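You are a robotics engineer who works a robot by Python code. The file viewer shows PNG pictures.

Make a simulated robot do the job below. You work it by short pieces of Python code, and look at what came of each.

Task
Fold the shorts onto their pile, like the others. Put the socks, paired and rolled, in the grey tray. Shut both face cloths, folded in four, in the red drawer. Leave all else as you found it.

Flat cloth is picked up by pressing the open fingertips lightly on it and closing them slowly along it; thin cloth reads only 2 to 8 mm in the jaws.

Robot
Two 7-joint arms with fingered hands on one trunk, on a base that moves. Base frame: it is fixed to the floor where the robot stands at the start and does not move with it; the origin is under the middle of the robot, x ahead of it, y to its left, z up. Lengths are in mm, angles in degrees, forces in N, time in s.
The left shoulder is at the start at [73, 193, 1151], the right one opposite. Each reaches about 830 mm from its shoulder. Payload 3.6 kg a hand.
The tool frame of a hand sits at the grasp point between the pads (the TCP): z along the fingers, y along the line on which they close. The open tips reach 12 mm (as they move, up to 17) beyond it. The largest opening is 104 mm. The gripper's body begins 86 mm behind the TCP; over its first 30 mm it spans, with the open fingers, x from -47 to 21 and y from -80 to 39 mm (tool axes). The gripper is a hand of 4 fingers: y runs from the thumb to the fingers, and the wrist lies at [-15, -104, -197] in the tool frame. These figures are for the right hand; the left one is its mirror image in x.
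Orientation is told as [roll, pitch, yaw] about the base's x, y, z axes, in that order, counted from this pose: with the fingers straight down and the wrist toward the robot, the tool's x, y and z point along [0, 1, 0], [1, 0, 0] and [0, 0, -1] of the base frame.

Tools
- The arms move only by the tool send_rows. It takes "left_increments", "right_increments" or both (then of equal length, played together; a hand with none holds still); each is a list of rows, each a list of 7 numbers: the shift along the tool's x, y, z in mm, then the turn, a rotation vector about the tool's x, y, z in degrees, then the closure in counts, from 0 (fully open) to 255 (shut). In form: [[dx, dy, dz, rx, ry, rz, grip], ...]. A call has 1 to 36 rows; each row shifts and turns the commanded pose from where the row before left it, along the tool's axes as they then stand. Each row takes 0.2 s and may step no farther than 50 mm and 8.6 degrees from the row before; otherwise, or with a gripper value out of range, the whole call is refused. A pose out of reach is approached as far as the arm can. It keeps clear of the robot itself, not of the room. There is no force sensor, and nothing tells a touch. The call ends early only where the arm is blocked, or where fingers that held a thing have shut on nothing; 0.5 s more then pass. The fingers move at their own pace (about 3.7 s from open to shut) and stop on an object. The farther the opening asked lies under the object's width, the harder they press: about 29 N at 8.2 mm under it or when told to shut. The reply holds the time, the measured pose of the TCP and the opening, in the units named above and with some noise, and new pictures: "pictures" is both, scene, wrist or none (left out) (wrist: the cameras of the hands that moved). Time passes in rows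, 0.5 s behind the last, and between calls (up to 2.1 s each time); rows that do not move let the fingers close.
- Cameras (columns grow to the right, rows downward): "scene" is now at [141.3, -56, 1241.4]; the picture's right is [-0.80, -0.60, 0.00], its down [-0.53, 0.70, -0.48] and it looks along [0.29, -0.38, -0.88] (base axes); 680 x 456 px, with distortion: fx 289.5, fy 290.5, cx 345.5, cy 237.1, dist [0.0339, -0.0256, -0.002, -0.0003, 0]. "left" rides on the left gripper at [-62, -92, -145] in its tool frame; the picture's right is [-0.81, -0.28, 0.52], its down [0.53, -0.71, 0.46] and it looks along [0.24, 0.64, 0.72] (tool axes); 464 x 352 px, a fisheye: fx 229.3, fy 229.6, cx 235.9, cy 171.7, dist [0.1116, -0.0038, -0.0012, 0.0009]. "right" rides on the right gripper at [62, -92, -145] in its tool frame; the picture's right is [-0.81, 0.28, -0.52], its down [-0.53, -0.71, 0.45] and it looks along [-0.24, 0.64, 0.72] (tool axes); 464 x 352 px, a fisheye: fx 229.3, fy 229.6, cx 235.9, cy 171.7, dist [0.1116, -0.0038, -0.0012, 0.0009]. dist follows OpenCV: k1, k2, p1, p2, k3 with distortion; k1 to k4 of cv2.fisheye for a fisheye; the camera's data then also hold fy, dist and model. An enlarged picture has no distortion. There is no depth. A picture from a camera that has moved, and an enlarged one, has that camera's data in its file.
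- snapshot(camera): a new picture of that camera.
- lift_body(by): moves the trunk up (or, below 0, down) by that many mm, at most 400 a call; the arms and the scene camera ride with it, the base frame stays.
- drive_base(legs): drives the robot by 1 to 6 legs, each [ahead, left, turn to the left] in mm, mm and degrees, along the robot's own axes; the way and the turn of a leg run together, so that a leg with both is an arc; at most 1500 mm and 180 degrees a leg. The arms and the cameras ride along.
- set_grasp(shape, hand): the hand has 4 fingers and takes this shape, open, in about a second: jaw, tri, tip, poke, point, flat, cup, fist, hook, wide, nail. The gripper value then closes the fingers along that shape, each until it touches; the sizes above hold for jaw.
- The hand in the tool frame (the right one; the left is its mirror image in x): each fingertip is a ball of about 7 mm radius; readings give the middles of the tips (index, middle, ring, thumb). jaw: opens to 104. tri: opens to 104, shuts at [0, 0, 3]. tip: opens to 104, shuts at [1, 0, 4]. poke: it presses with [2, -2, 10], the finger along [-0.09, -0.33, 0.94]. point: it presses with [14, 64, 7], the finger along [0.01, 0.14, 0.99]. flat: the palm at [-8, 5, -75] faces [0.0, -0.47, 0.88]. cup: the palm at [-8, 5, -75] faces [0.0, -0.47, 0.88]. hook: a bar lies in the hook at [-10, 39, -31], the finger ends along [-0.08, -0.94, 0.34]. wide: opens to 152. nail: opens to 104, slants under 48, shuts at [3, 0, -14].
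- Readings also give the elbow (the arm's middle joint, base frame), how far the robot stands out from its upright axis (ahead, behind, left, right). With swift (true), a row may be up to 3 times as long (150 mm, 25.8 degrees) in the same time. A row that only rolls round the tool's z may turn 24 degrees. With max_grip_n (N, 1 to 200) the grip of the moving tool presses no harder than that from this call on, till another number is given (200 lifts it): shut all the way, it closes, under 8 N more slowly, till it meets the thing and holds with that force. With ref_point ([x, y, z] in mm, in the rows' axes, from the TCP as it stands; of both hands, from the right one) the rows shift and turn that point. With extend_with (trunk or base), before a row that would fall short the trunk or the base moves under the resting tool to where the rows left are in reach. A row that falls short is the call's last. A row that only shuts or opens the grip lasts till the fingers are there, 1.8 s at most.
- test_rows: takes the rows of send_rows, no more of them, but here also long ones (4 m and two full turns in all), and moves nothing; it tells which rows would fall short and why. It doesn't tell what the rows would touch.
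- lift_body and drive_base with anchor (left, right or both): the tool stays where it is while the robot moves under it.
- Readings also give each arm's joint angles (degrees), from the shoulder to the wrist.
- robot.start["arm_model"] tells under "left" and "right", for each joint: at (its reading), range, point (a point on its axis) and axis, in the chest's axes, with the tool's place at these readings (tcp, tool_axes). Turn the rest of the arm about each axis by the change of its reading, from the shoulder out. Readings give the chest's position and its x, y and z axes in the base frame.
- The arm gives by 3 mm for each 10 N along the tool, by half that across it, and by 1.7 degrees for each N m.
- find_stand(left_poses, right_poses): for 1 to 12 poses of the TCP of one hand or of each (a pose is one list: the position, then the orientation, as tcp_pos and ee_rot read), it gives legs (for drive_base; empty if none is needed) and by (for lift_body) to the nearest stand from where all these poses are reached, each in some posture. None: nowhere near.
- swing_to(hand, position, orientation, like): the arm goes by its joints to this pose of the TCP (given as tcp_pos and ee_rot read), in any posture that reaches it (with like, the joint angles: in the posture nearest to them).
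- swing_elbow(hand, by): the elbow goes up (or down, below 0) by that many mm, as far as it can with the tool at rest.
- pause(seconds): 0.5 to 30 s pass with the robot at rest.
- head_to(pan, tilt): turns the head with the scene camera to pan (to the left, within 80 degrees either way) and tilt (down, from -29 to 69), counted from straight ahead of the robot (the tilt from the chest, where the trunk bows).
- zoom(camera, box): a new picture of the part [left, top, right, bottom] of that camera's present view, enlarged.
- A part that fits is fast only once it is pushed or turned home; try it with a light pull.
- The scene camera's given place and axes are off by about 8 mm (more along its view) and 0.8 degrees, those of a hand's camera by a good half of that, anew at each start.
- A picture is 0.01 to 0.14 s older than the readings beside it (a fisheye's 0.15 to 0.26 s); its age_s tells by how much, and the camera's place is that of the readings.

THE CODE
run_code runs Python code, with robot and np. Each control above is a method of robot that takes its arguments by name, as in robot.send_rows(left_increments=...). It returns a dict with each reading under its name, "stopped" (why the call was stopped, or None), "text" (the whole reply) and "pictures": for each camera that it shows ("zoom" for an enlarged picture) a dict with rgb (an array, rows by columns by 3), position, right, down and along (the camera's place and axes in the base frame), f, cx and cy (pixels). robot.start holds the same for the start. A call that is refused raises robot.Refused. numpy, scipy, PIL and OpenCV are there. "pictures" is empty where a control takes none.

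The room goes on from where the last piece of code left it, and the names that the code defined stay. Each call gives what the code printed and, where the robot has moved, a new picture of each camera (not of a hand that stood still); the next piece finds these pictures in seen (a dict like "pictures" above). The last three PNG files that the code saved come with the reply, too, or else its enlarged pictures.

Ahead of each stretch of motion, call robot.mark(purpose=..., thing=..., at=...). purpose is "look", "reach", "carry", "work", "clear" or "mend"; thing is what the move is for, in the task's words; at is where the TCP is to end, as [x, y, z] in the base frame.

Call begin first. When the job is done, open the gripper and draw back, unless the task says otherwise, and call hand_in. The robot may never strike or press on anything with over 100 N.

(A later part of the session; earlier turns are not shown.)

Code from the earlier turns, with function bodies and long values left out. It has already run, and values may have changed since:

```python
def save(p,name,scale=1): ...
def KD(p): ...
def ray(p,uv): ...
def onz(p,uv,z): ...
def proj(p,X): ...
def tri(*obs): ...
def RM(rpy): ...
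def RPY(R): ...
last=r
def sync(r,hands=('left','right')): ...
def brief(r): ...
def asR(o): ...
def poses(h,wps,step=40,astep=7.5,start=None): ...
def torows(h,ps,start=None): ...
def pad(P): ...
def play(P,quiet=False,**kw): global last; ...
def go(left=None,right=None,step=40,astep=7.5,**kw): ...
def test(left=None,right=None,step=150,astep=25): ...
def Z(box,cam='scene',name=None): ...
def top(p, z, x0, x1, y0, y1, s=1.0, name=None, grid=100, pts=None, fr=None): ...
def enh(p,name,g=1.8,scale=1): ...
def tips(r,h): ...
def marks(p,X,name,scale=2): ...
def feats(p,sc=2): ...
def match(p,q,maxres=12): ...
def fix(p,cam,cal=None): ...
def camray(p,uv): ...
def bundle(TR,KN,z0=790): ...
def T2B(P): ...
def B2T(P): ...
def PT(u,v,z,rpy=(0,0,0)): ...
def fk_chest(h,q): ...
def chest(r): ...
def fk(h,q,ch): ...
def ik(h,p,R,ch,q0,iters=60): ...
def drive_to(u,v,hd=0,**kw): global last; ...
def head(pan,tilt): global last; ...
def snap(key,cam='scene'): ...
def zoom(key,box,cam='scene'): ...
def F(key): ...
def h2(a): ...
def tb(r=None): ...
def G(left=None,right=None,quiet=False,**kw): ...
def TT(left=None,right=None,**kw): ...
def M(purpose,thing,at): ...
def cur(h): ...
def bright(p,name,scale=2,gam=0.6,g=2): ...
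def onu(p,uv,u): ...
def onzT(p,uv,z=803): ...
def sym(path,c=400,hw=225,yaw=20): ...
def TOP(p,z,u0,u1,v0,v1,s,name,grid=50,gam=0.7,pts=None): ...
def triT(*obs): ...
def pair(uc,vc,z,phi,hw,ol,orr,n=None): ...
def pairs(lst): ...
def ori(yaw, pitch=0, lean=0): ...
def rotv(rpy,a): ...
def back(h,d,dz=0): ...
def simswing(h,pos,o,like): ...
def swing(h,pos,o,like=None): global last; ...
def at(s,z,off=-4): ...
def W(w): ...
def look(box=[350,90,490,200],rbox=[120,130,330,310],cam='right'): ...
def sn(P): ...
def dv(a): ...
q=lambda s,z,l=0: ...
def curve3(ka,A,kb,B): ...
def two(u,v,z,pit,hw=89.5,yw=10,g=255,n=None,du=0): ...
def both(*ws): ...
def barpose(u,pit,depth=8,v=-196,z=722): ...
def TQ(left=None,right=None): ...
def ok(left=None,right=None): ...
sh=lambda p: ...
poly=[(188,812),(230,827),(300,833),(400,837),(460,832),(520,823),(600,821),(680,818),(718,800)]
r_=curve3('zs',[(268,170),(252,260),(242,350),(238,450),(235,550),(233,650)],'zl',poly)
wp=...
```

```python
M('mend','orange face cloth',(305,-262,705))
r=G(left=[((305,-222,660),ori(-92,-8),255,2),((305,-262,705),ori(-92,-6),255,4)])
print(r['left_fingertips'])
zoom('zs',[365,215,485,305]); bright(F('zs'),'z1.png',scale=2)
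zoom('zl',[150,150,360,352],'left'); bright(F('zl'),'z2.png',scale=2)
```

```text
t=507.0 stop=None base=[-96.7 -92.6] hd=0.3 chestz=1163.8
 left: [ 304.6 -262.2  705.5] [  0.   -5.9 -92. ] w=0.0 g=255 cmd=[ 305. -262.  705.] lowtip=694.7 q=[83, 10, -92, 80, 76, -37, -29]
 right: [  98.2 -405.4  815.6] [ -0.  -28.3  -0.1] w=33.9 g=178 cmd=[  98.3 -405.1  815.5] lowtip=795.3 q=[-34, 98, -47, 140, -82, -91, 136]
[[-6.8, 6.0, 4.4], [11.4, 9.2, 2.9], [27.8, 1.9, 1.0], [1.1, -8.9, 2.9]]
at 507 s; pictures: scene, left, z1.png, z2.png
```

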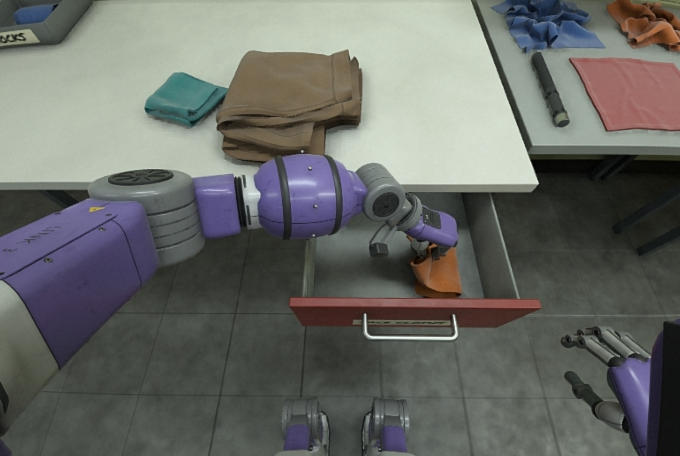

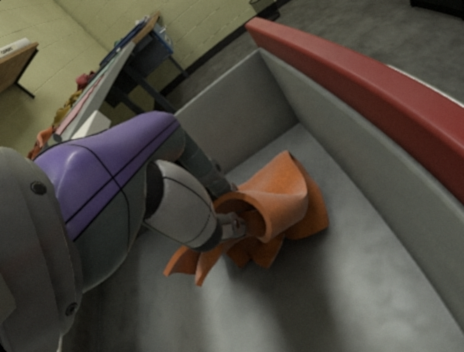

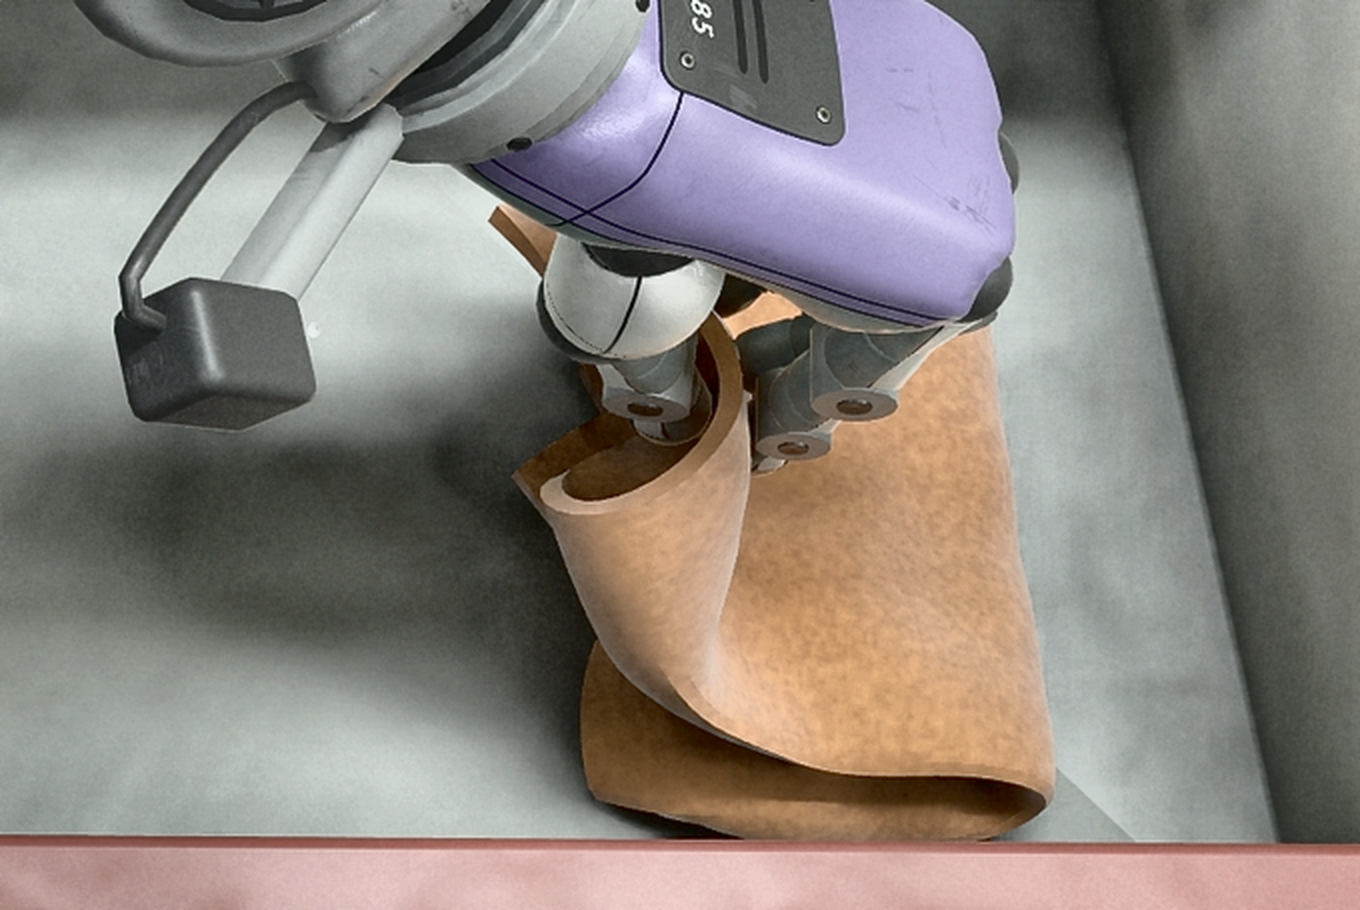

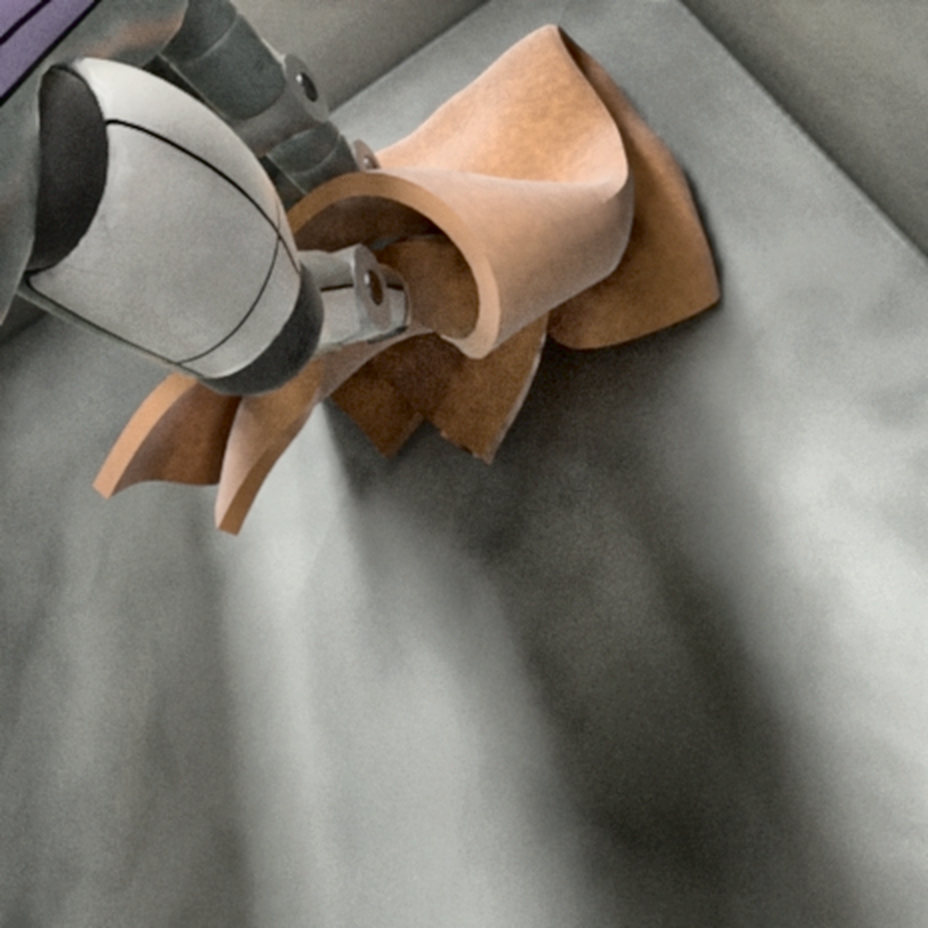

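```python
triT(('zs',h2((515,475))),('zl',h2((490,460))))
triT(('zs',h2((597,797))),('zl',h2((719,298))))
triT(('zs',h2((493,215))),('zl',h2((103,492))))
triT(('zs',h2((1050,795))),('zl',h2((556,28))))
for p in [(392,455),(425,420),(550,340),(580,350),(550,312),(330,400)]:
    print(p,onzT(F('zl'),h2(p),627),onzT(F('zl'),h2(p),640))
zoom('zl2',[215,195,335,290],'left'); bright(F('zl2'),'z2.png',scale=2,gam=0.45)
zoom('zs2',[400,245,470,300]); bright(F('zs2'),'z1.png',scale=2,gam=0.45)
```

```text
[ 312.2 -232.2  652.8] [1.3, 1.3]
[ 247.7 -250.1  625.6] [1.6, 1.6]
[ 313.9 -203.2  772.6] [2.7, 2.7]
[ 241.1 -337.3  653. ] [1.6, 1.6]
(392, 455) [ 350.3 -258.3  627. ] [ 344. -252.  640.]
(425, 420) [ 336.9 -262.4  627. ] [ 331.5 -255.9  640. ]
(550, 340) [ 293.2 -264.3  627. ] [ 290.4 -257.7  640. ]
(580, 350) [ 286.9 -257.4  627. ] [ 284.5 -251.2  640. ]
(550, 312) [ 289.6 -271.6  627. ] [ 287.1 -264.5  640. ]
(330, 400) [ 365.8 -284.1  627. ] [ 358.6 -276.3  640. ]
at 507 s; pictures: z2.png, z1.png
```

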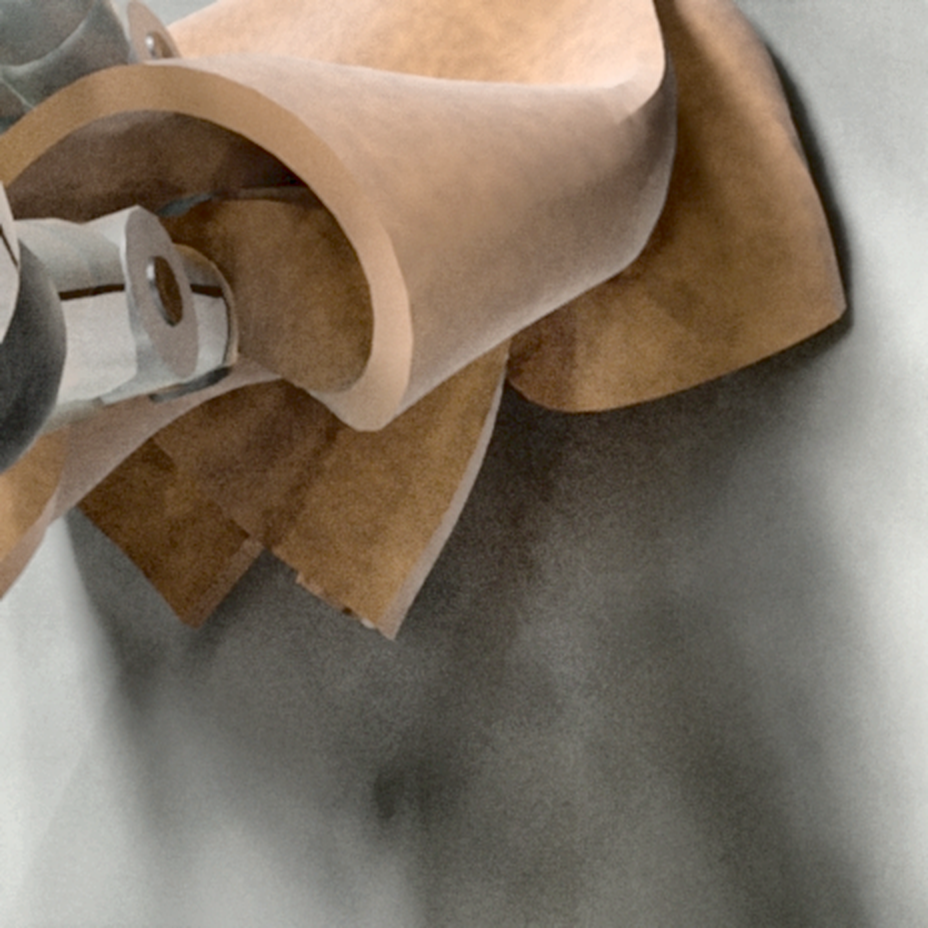

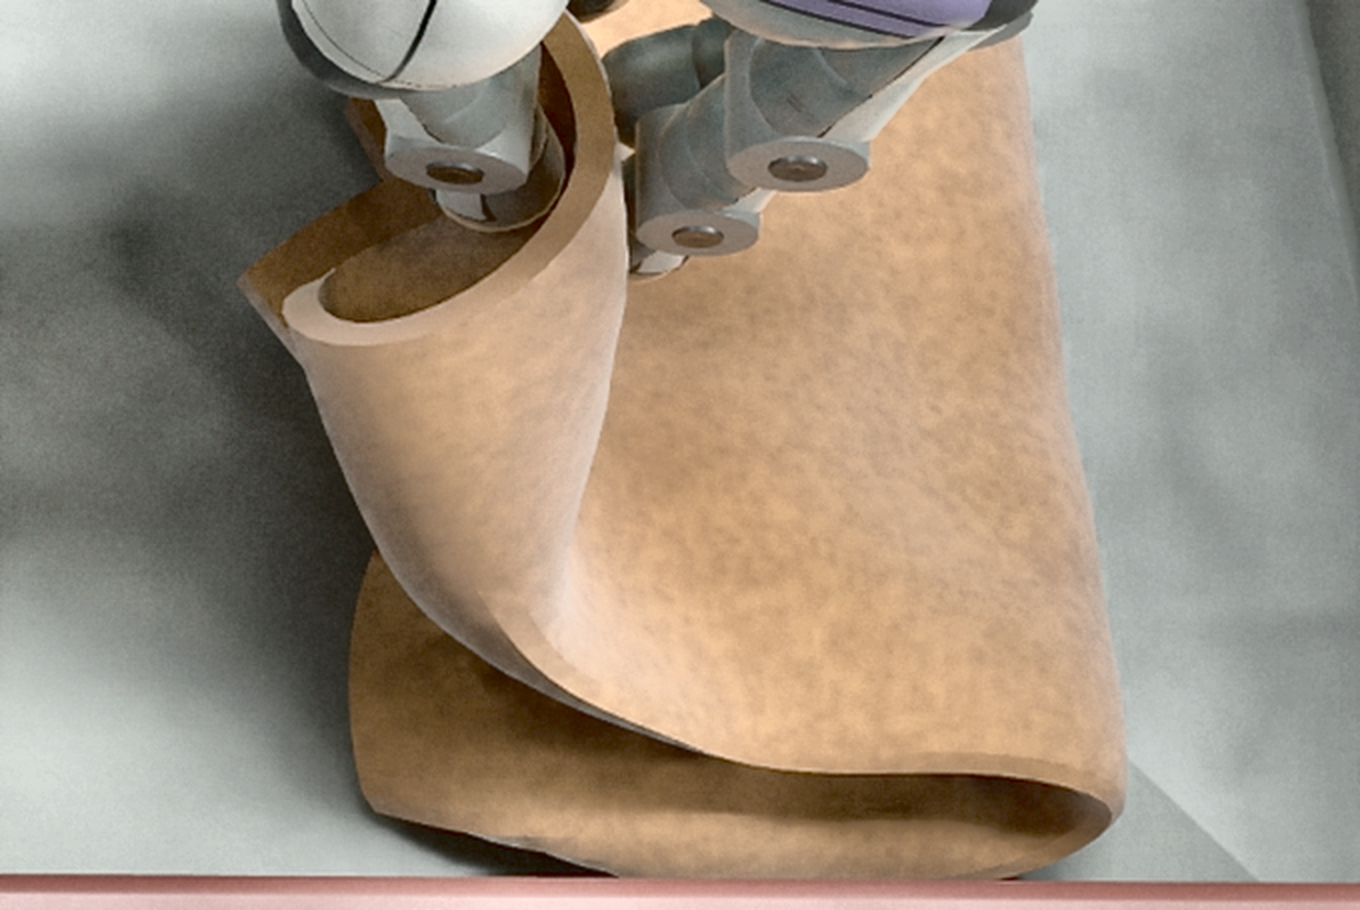

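```python
wp=[((305,-295,770),ori(-92,-2),255,4),((305,-290,825),ori(-92,0),255,4)]
if ok(left=[w[:3] for w in wp]):
    M('mend','orange face cloth',(305,-290,825))
    r=G(left=wp)
    print(r['left_fingertips'])
    zoom('zs',[375,200,505,305]); bright(F('zs'),'z1.png',scale=2)
    zoom('zl',[150,170,350,352],'left'); bright(F('zl'),'z2.png',scale=2,gam=0.5)
    zoom('zr',[60,10,240,190],'right'); bright(F('zr'),'z3.png',scale=2)
```

```text
t=509.0 stop=None base=[-96.7 -92.6] hd=0.3 chestz=1164.2
 left: [ 304.7 -289.7  825.8] [  0.   -0.1 -92. ] w=0.0 g=255 cmd=[ 305. -290.  825.] lowtip=814.4 q=[97, 5, -88, 89, 74, -53, -10]
 right: [  98.2 -405.3  815.6] [  0.  -28.3  -0.2] w=33.9 g=178 cmd=[  98.3 -405.1  815.5] lowtip=795.3 q=[-34, 98, -47, 140, -82, -90, 136]
[[-6.8, 6.0, 4.4], [11.4, 9.2, 2.9], [27.8, 1.9, 1.0], [1.6, -10.9, 3.6]]
at 509 s; pictures: scene, left, z1.png, z2.png, z3.png
```

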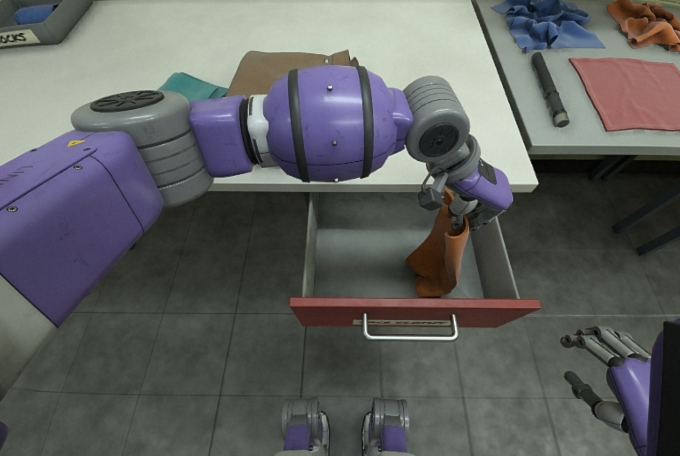

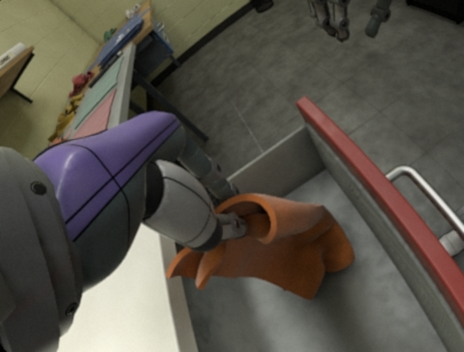

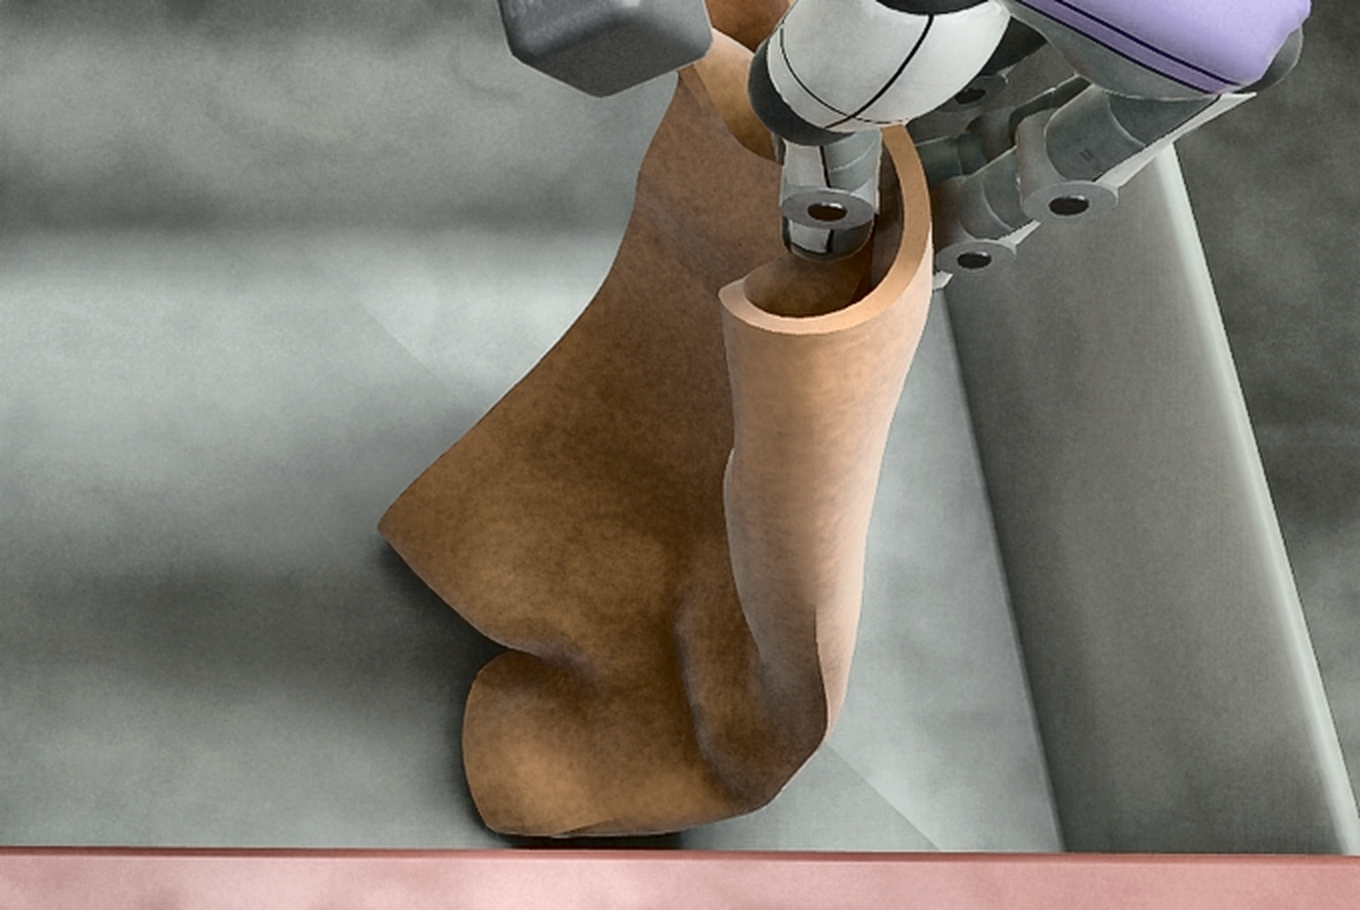

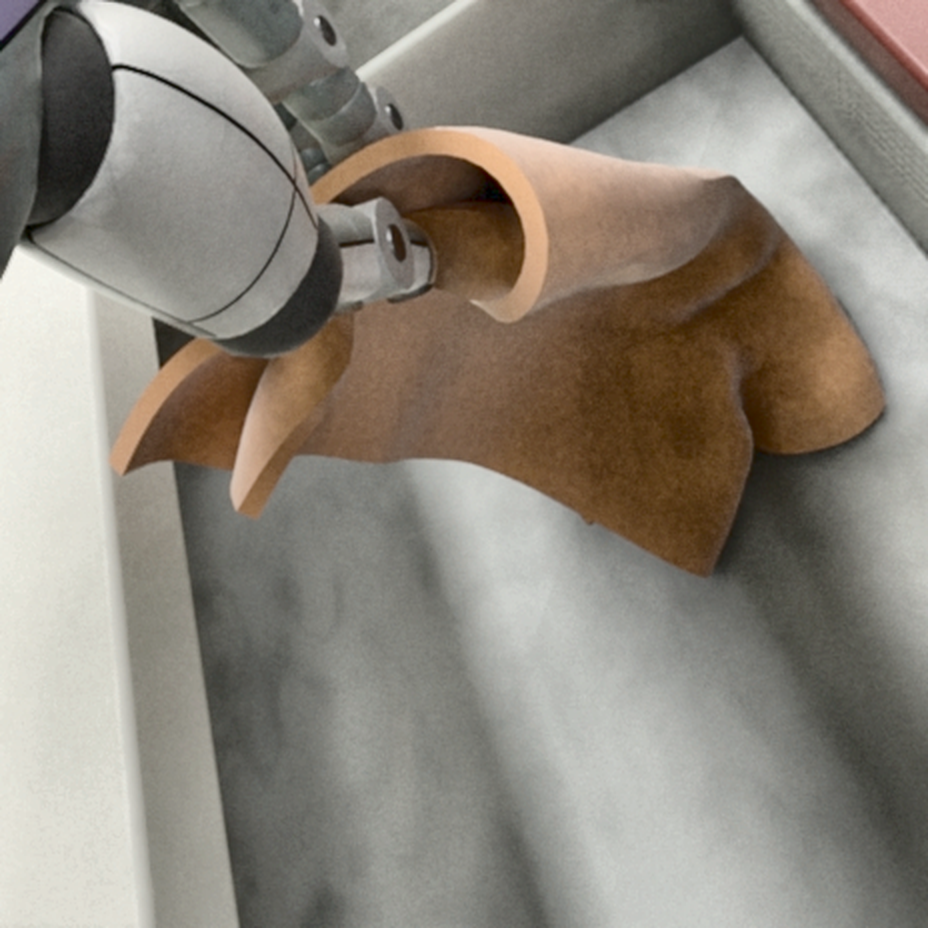

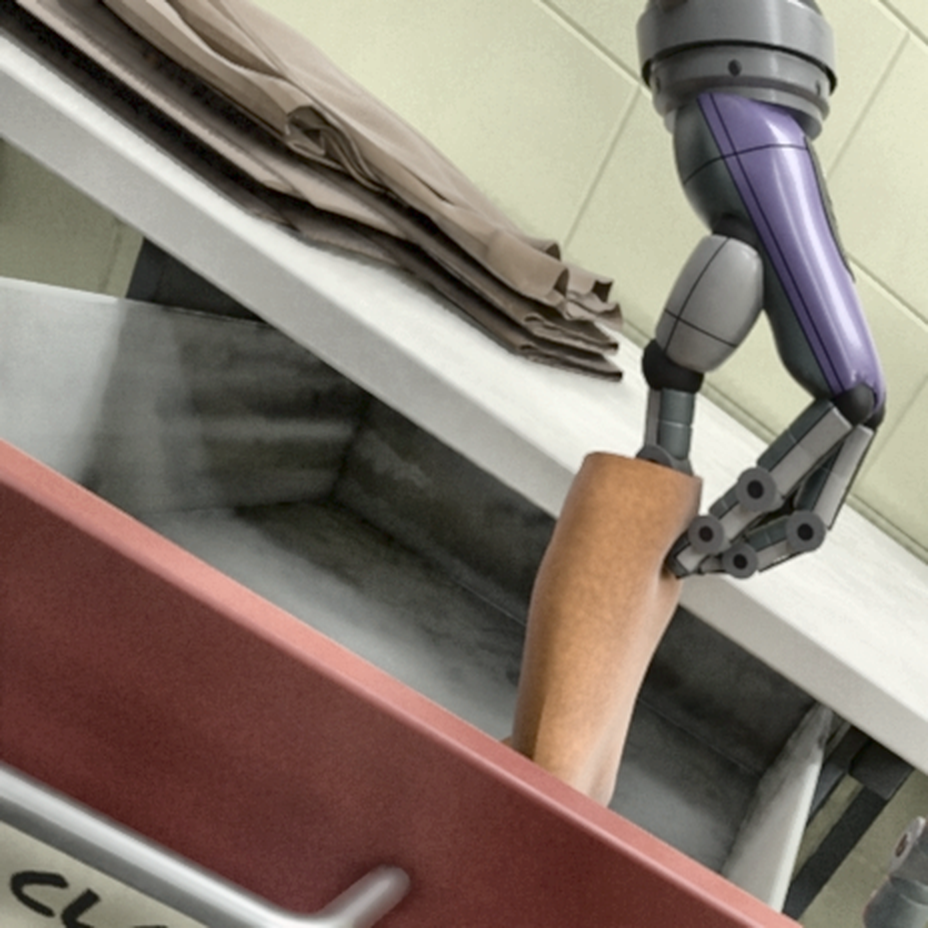

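```python
M('mend','orange face cloth',(305,-255,885))
r=G(left=[((305,-255,885),ori(-92,4),255,4)])
print(r['left_fingertips'])
zoom('zs',[360,170,510,305]); bright(F('zs'),'z1.png',scale=2)
zoom('zl',[150,170,350,352],'left'); bright(F('zl'),'z2.png',scale=2,gam=0.5)
zoom('zr',[60,0,240,180],'right'); bright(F('zr'),'z3.png',scale=2)
```

```text
t=510.7 stop=None base=[-96.7 -92.5] hd=0.3 chestz=1164.2
 left: [ 305.1 -254.6  886.1] [  0.1   4.  -91.9] w=0.0 g=255 cmd=[ 305. -255.  885.] lowtip=874.3 q=[103, 9, -84, 97, 78, -62, -6]
 right: [  98.2 -405.3  815.6] [  0.  -28.3  -0.2] w=33.9 g=178 cmd=[  98.3 -405.1  815.5] lowtip=795.3 q=[-34, 98, -47, 140, -82, -90, 136]
[[-6.8, 6.0, 4.4], [11.4, 9.2, 2.9], [27.8, 1.9, 1.0], [1.6, -10.9, 3.6]]
at 512 s; pictures: scene, left, z1.png, z2.png, z3.png
```

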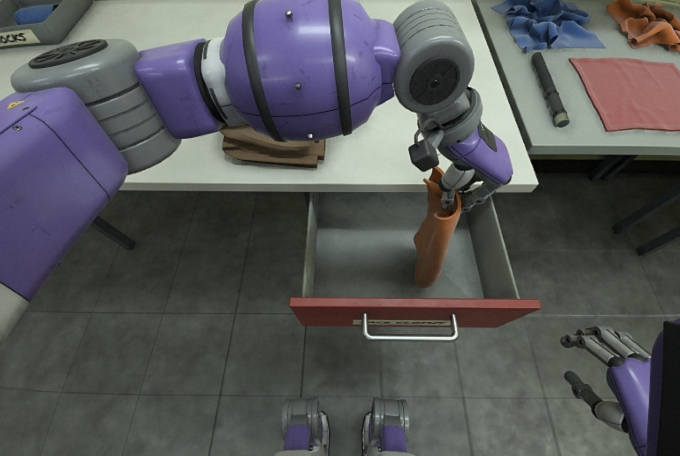

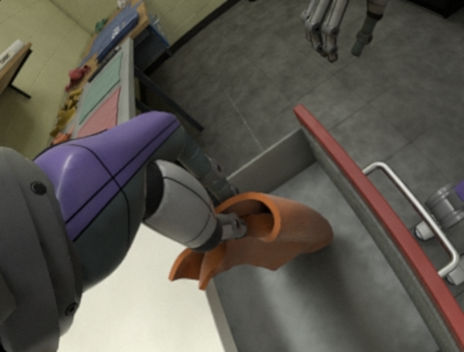

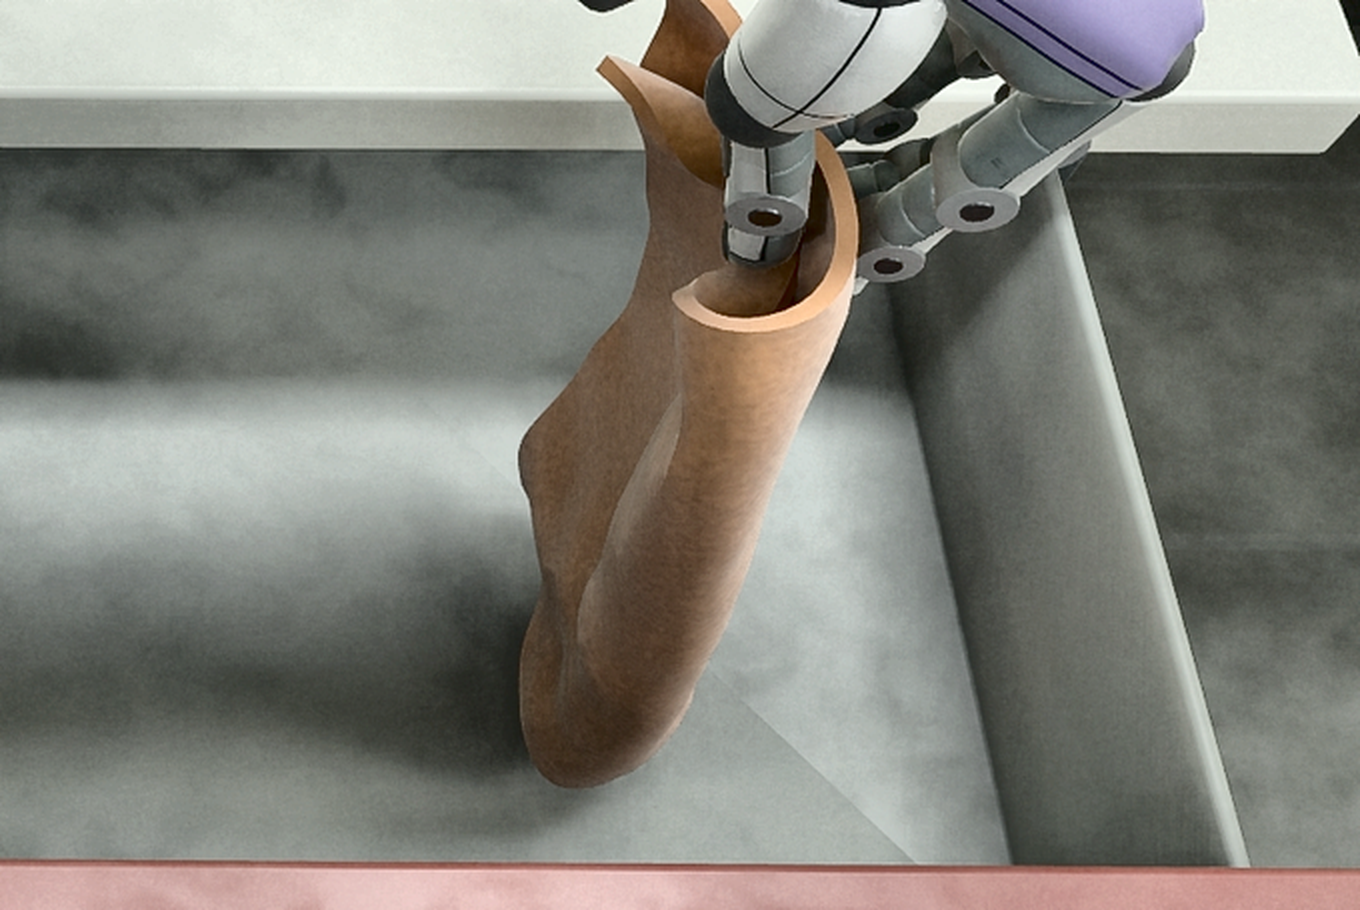

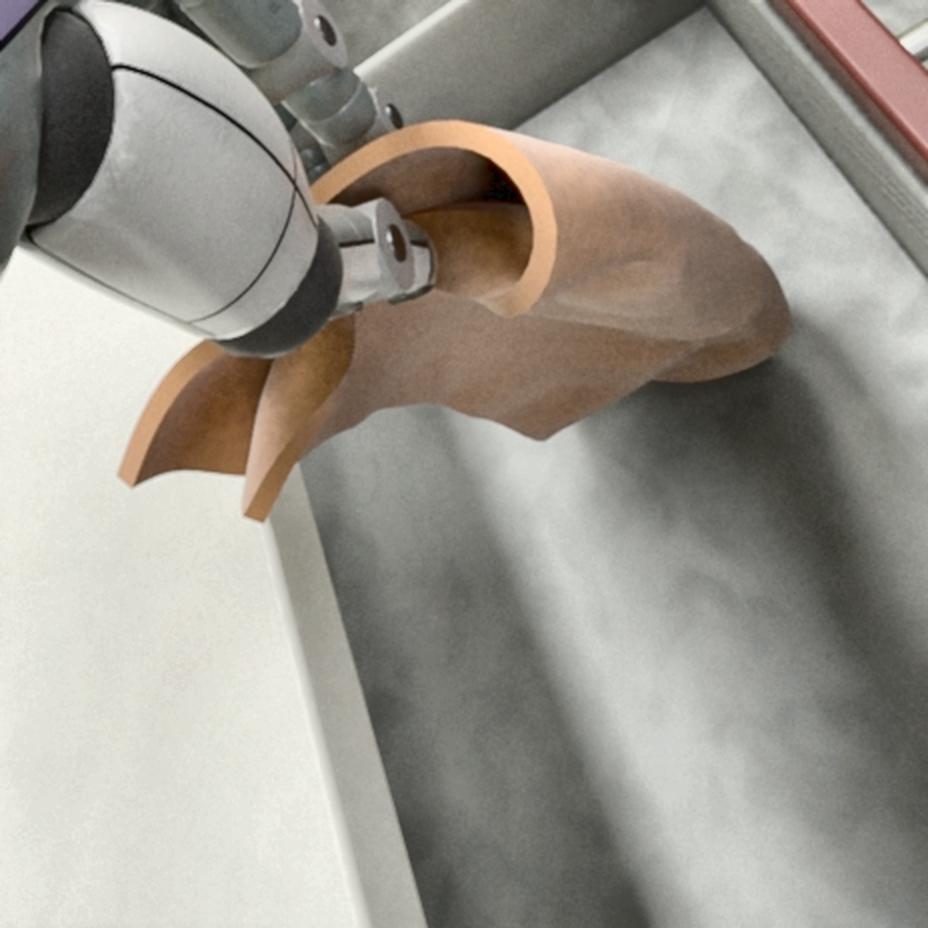

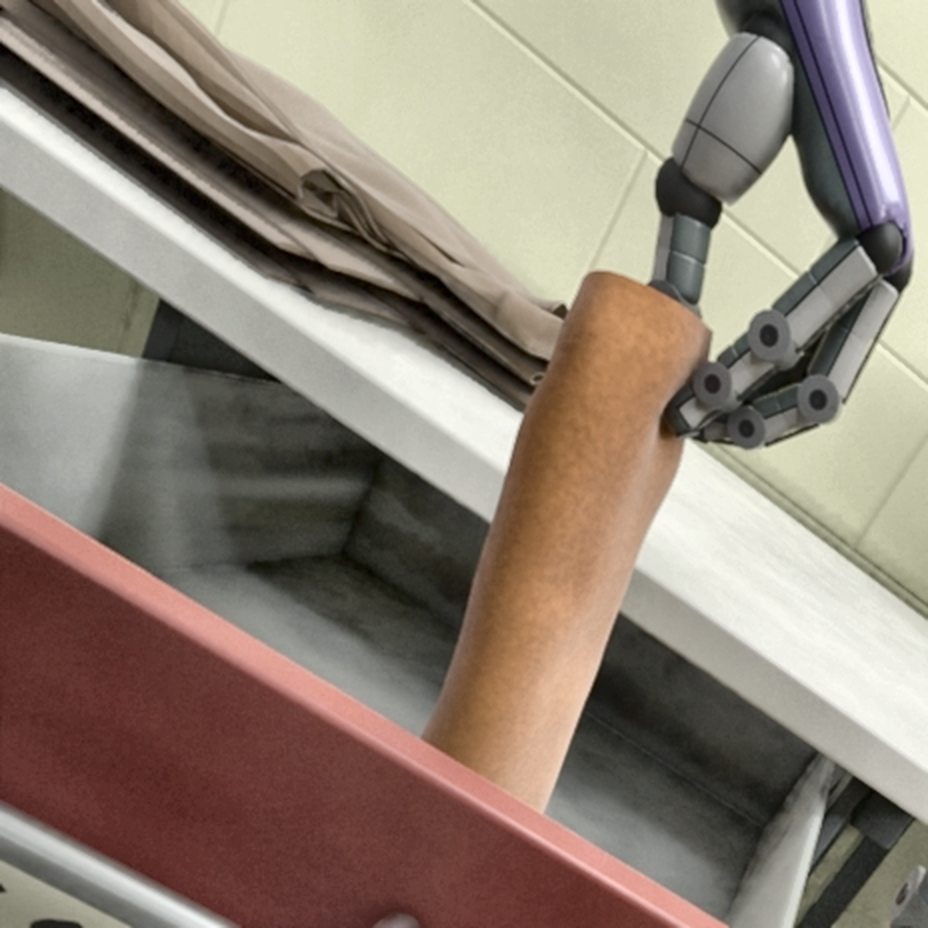

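```python
triT(('zs',h2((522,455))),('zl',h2((543,438))))
triT(('zs',h2((570,785))),('zl',h2((788,335))))
wp=[((303,-165,888),ori(-91,6),255,4),((303,-180,872),ori(-91,8),255,2),((303,-240,848),ori(-91,10),255,3),((303,-300,822),ori(-91,10),255,3),((303,-345,795),ori(-91,10),255,3),((303,-352,765),ori(-91,6),255,2)]
print(ok(left=[w[:3] for w in wp]))
```

```text
[ 368.6 -244.5  659. ] [2.3, 2.3]
[ 259.5 -245.1  642. ] [5.5, 5.5]
True
at 514 s; pictures: scene
```

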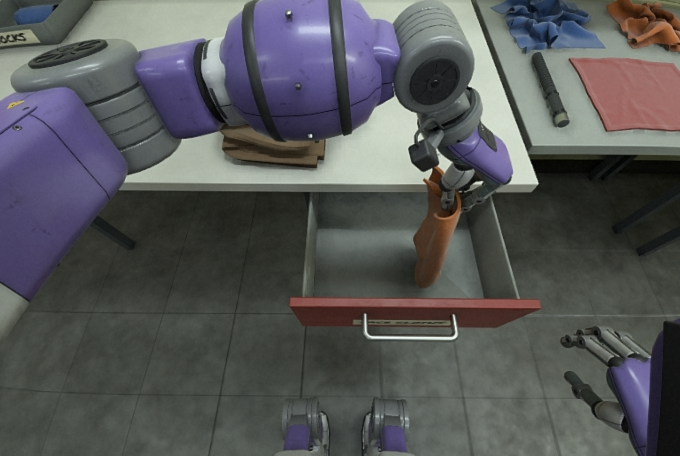

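```python
M('mend','orange face cloth',(303,-345,785))
wp=[((303,-165,886),ori(-91,6),255,4),((303,-180,868),ori(-91,8),255,2),((303,-240,840),ori(-91,10),255,3),((303,-300,812),ori(-91,10),255,3),((303,-345,785),ori(-91,10),255,3)]
r=G(left=wp)
print(r['left_fingertips'])
zoom('zs',[370,190,520,305]); bright(F('zs'),'z1.png',scale=2)
zoom('zl',[150,170,380,352],'left'); bright(F('zl'),'z2.png',scale=2,gam=0.5)
```

```text
t=517.2 stop=None base=[-96.7 -92.5] hd=0.3 chestz=1163.4
 left: [ 302.4 -345.1  785. ] [  0.   10.  -91.1] w=0.0 g=255 cmd=[ 303. -345.  785.] lowtip=772.4 q=[96, -13, -91, 67, 73, -58, -12]
 right: [  98.2 -405.2  815.7] [ -0.1 -28.3  -0.1] w=33.9 g=178 cmd=[  98.3 -405.1  815.5] lowtip=795.4 q=[-34, 99, -47, 140, -82, -91, 136]
[[-6.1, 4.8, 4.8], [11.4, 9.2, 2.9], [27.8, 1.9, 1.0], [1.6, -10.9, 3.6]]
at 517 s; pictures: scene, left, z1.png, z2.png
```

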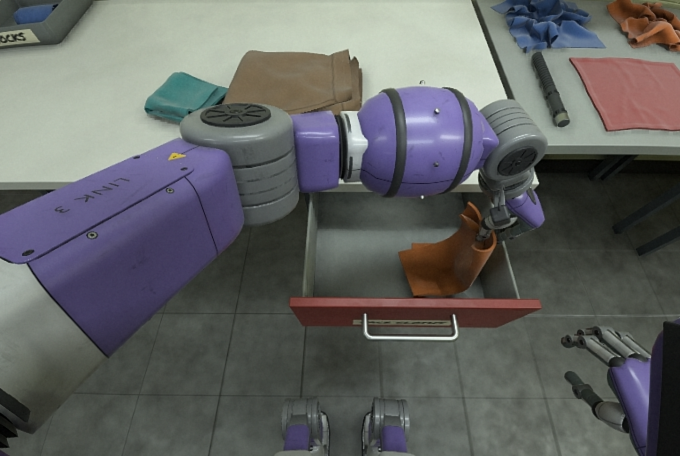

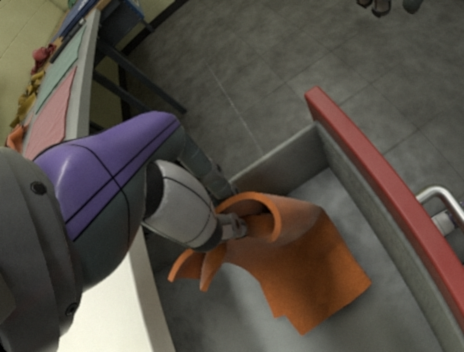

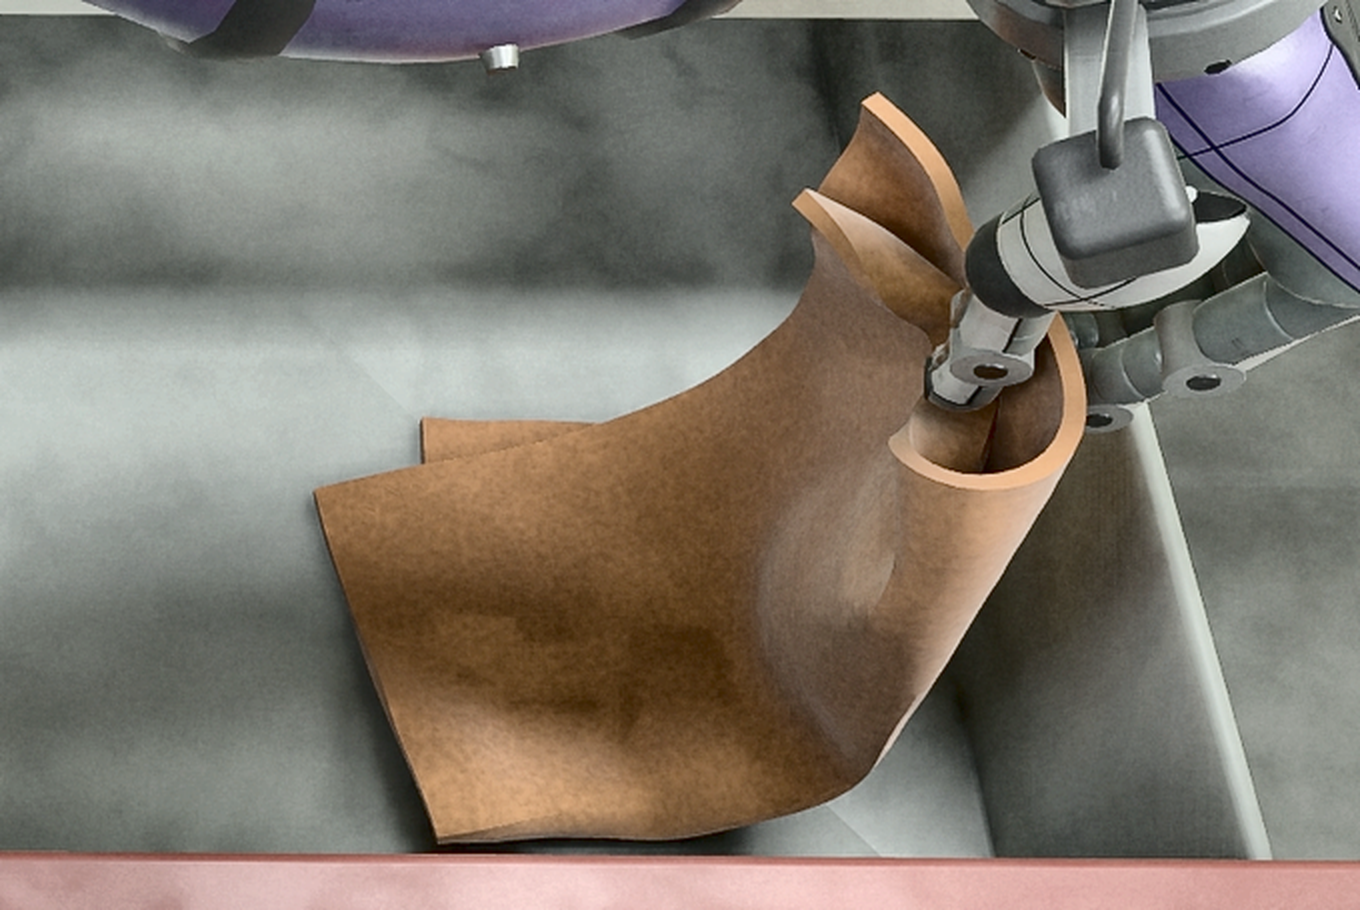

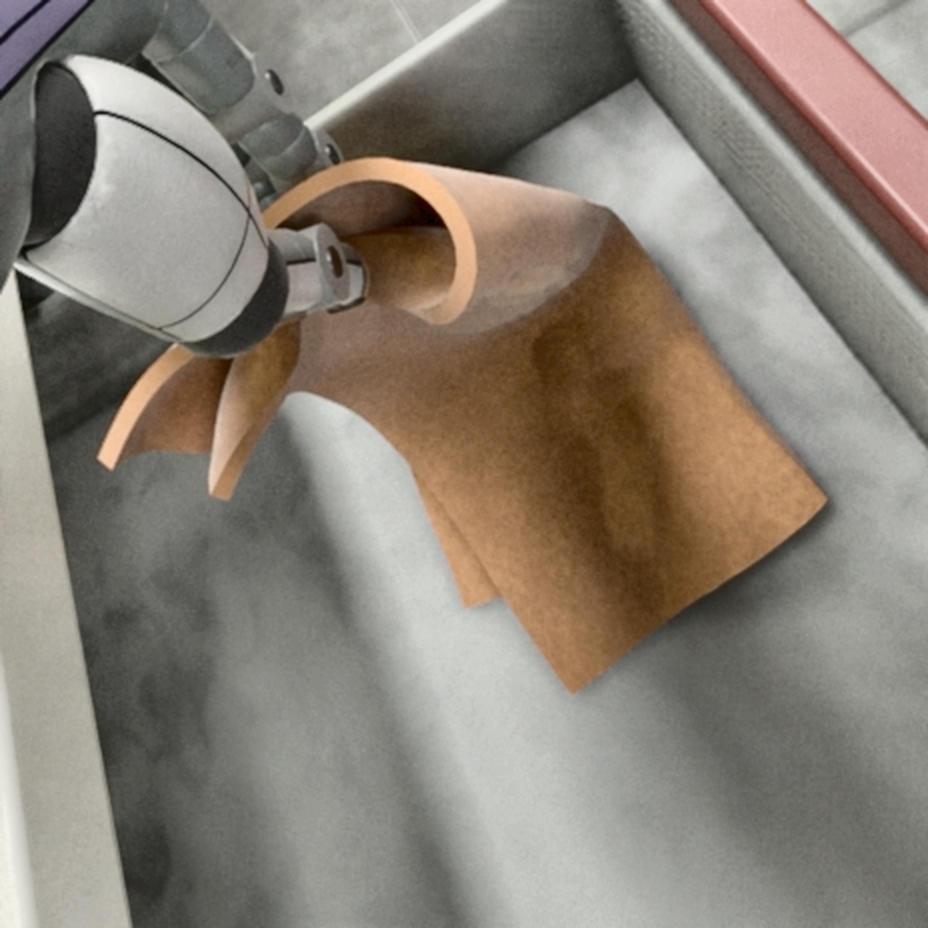

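```python
P0=B2T(last['left_tcp_pos'])
for nm,a,b in [('near',(438,838),(828,498)),('inner far',(316,492),(574,692)),('outer far',(423,420),(468,608)),('top inner far',(797,203),(222,496)),('top outer far',(868,100),(108,465)),('top near',(892,445),(440,320))]:
    print(nm); X=triT(('zs',h2(a)),('zl',h2(b))); print('   rel',X-P0)
```

```text
near
[ 238.8 -239.3  638. ] [0.5, 0.5]
   rel [ -63.6  105.8 -147. ]
inner far
[ 347.3 -216.5  625.9] [0.3, 0.3]
   rel [  44.9  128.6 -159.1]
outer far
[ 371.8 -250.8  625.5] [0.3, 0.3]
   rel [  69.4   94.3 -159.5]
top inner far
[ 347.1 -303.1  791.1] [1.0, 1.0]
   rel [44.7 42.1  6.1]
top outer far
[ 367.7 -319.2  801.9] [0.0, 0.0]
   rel [65.3 25.9 16.9]
top near
[ 285.5 -314.2  787.3] [0.7, 0.7]
   rel [-16.9  31.    2.3]
at 517 s; pictures: none, as the robot has not moved
```

```python
wp=[((302,-350,755),ori(-91,5),255,2),((300,-326,716),ori(-90,-3),255,3),((297,-288,684),ori(-89,-10),255,3),((295,-262,661),ori(-88,-15),255,3)]
if ok(left=[w[:3] for w in wp]):
    M('mend','orange face cloth',(295,-262,661))
    r=G(left=wp)
    zoom('zs',[370,215,490,305]); bright(F('zs'),'z1.png',scale=2)
    zoom('zl',[150,110,360,320],'left'); bright(F('zl'),'z2.png',scale=2,gam=0.5)
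```

```text
t=519.9 stop=None base=[-96.7 -92.5] hd=0.3 chestz=1163.2
 left: [ 294.1 -262.   661.3] [ -0.1 -15.1 -88.1] w=0.0 g=255 cmd=[ 295. -262.  661.] lowtip=648.5 q=[75, 12, -91, 76, 84, -24, -42]
 right: [  98.2 -405.3  815.6] [ -0.  -28.3  -0.1] w=33.9 g=178 cmd=[  98.3 -405.1  815.5] lowtip=795.3 q=[-34, 99, -47, 140, -82, -91, 136]
at 520 s; pictures: scene, left, z1.png, z2.png
```

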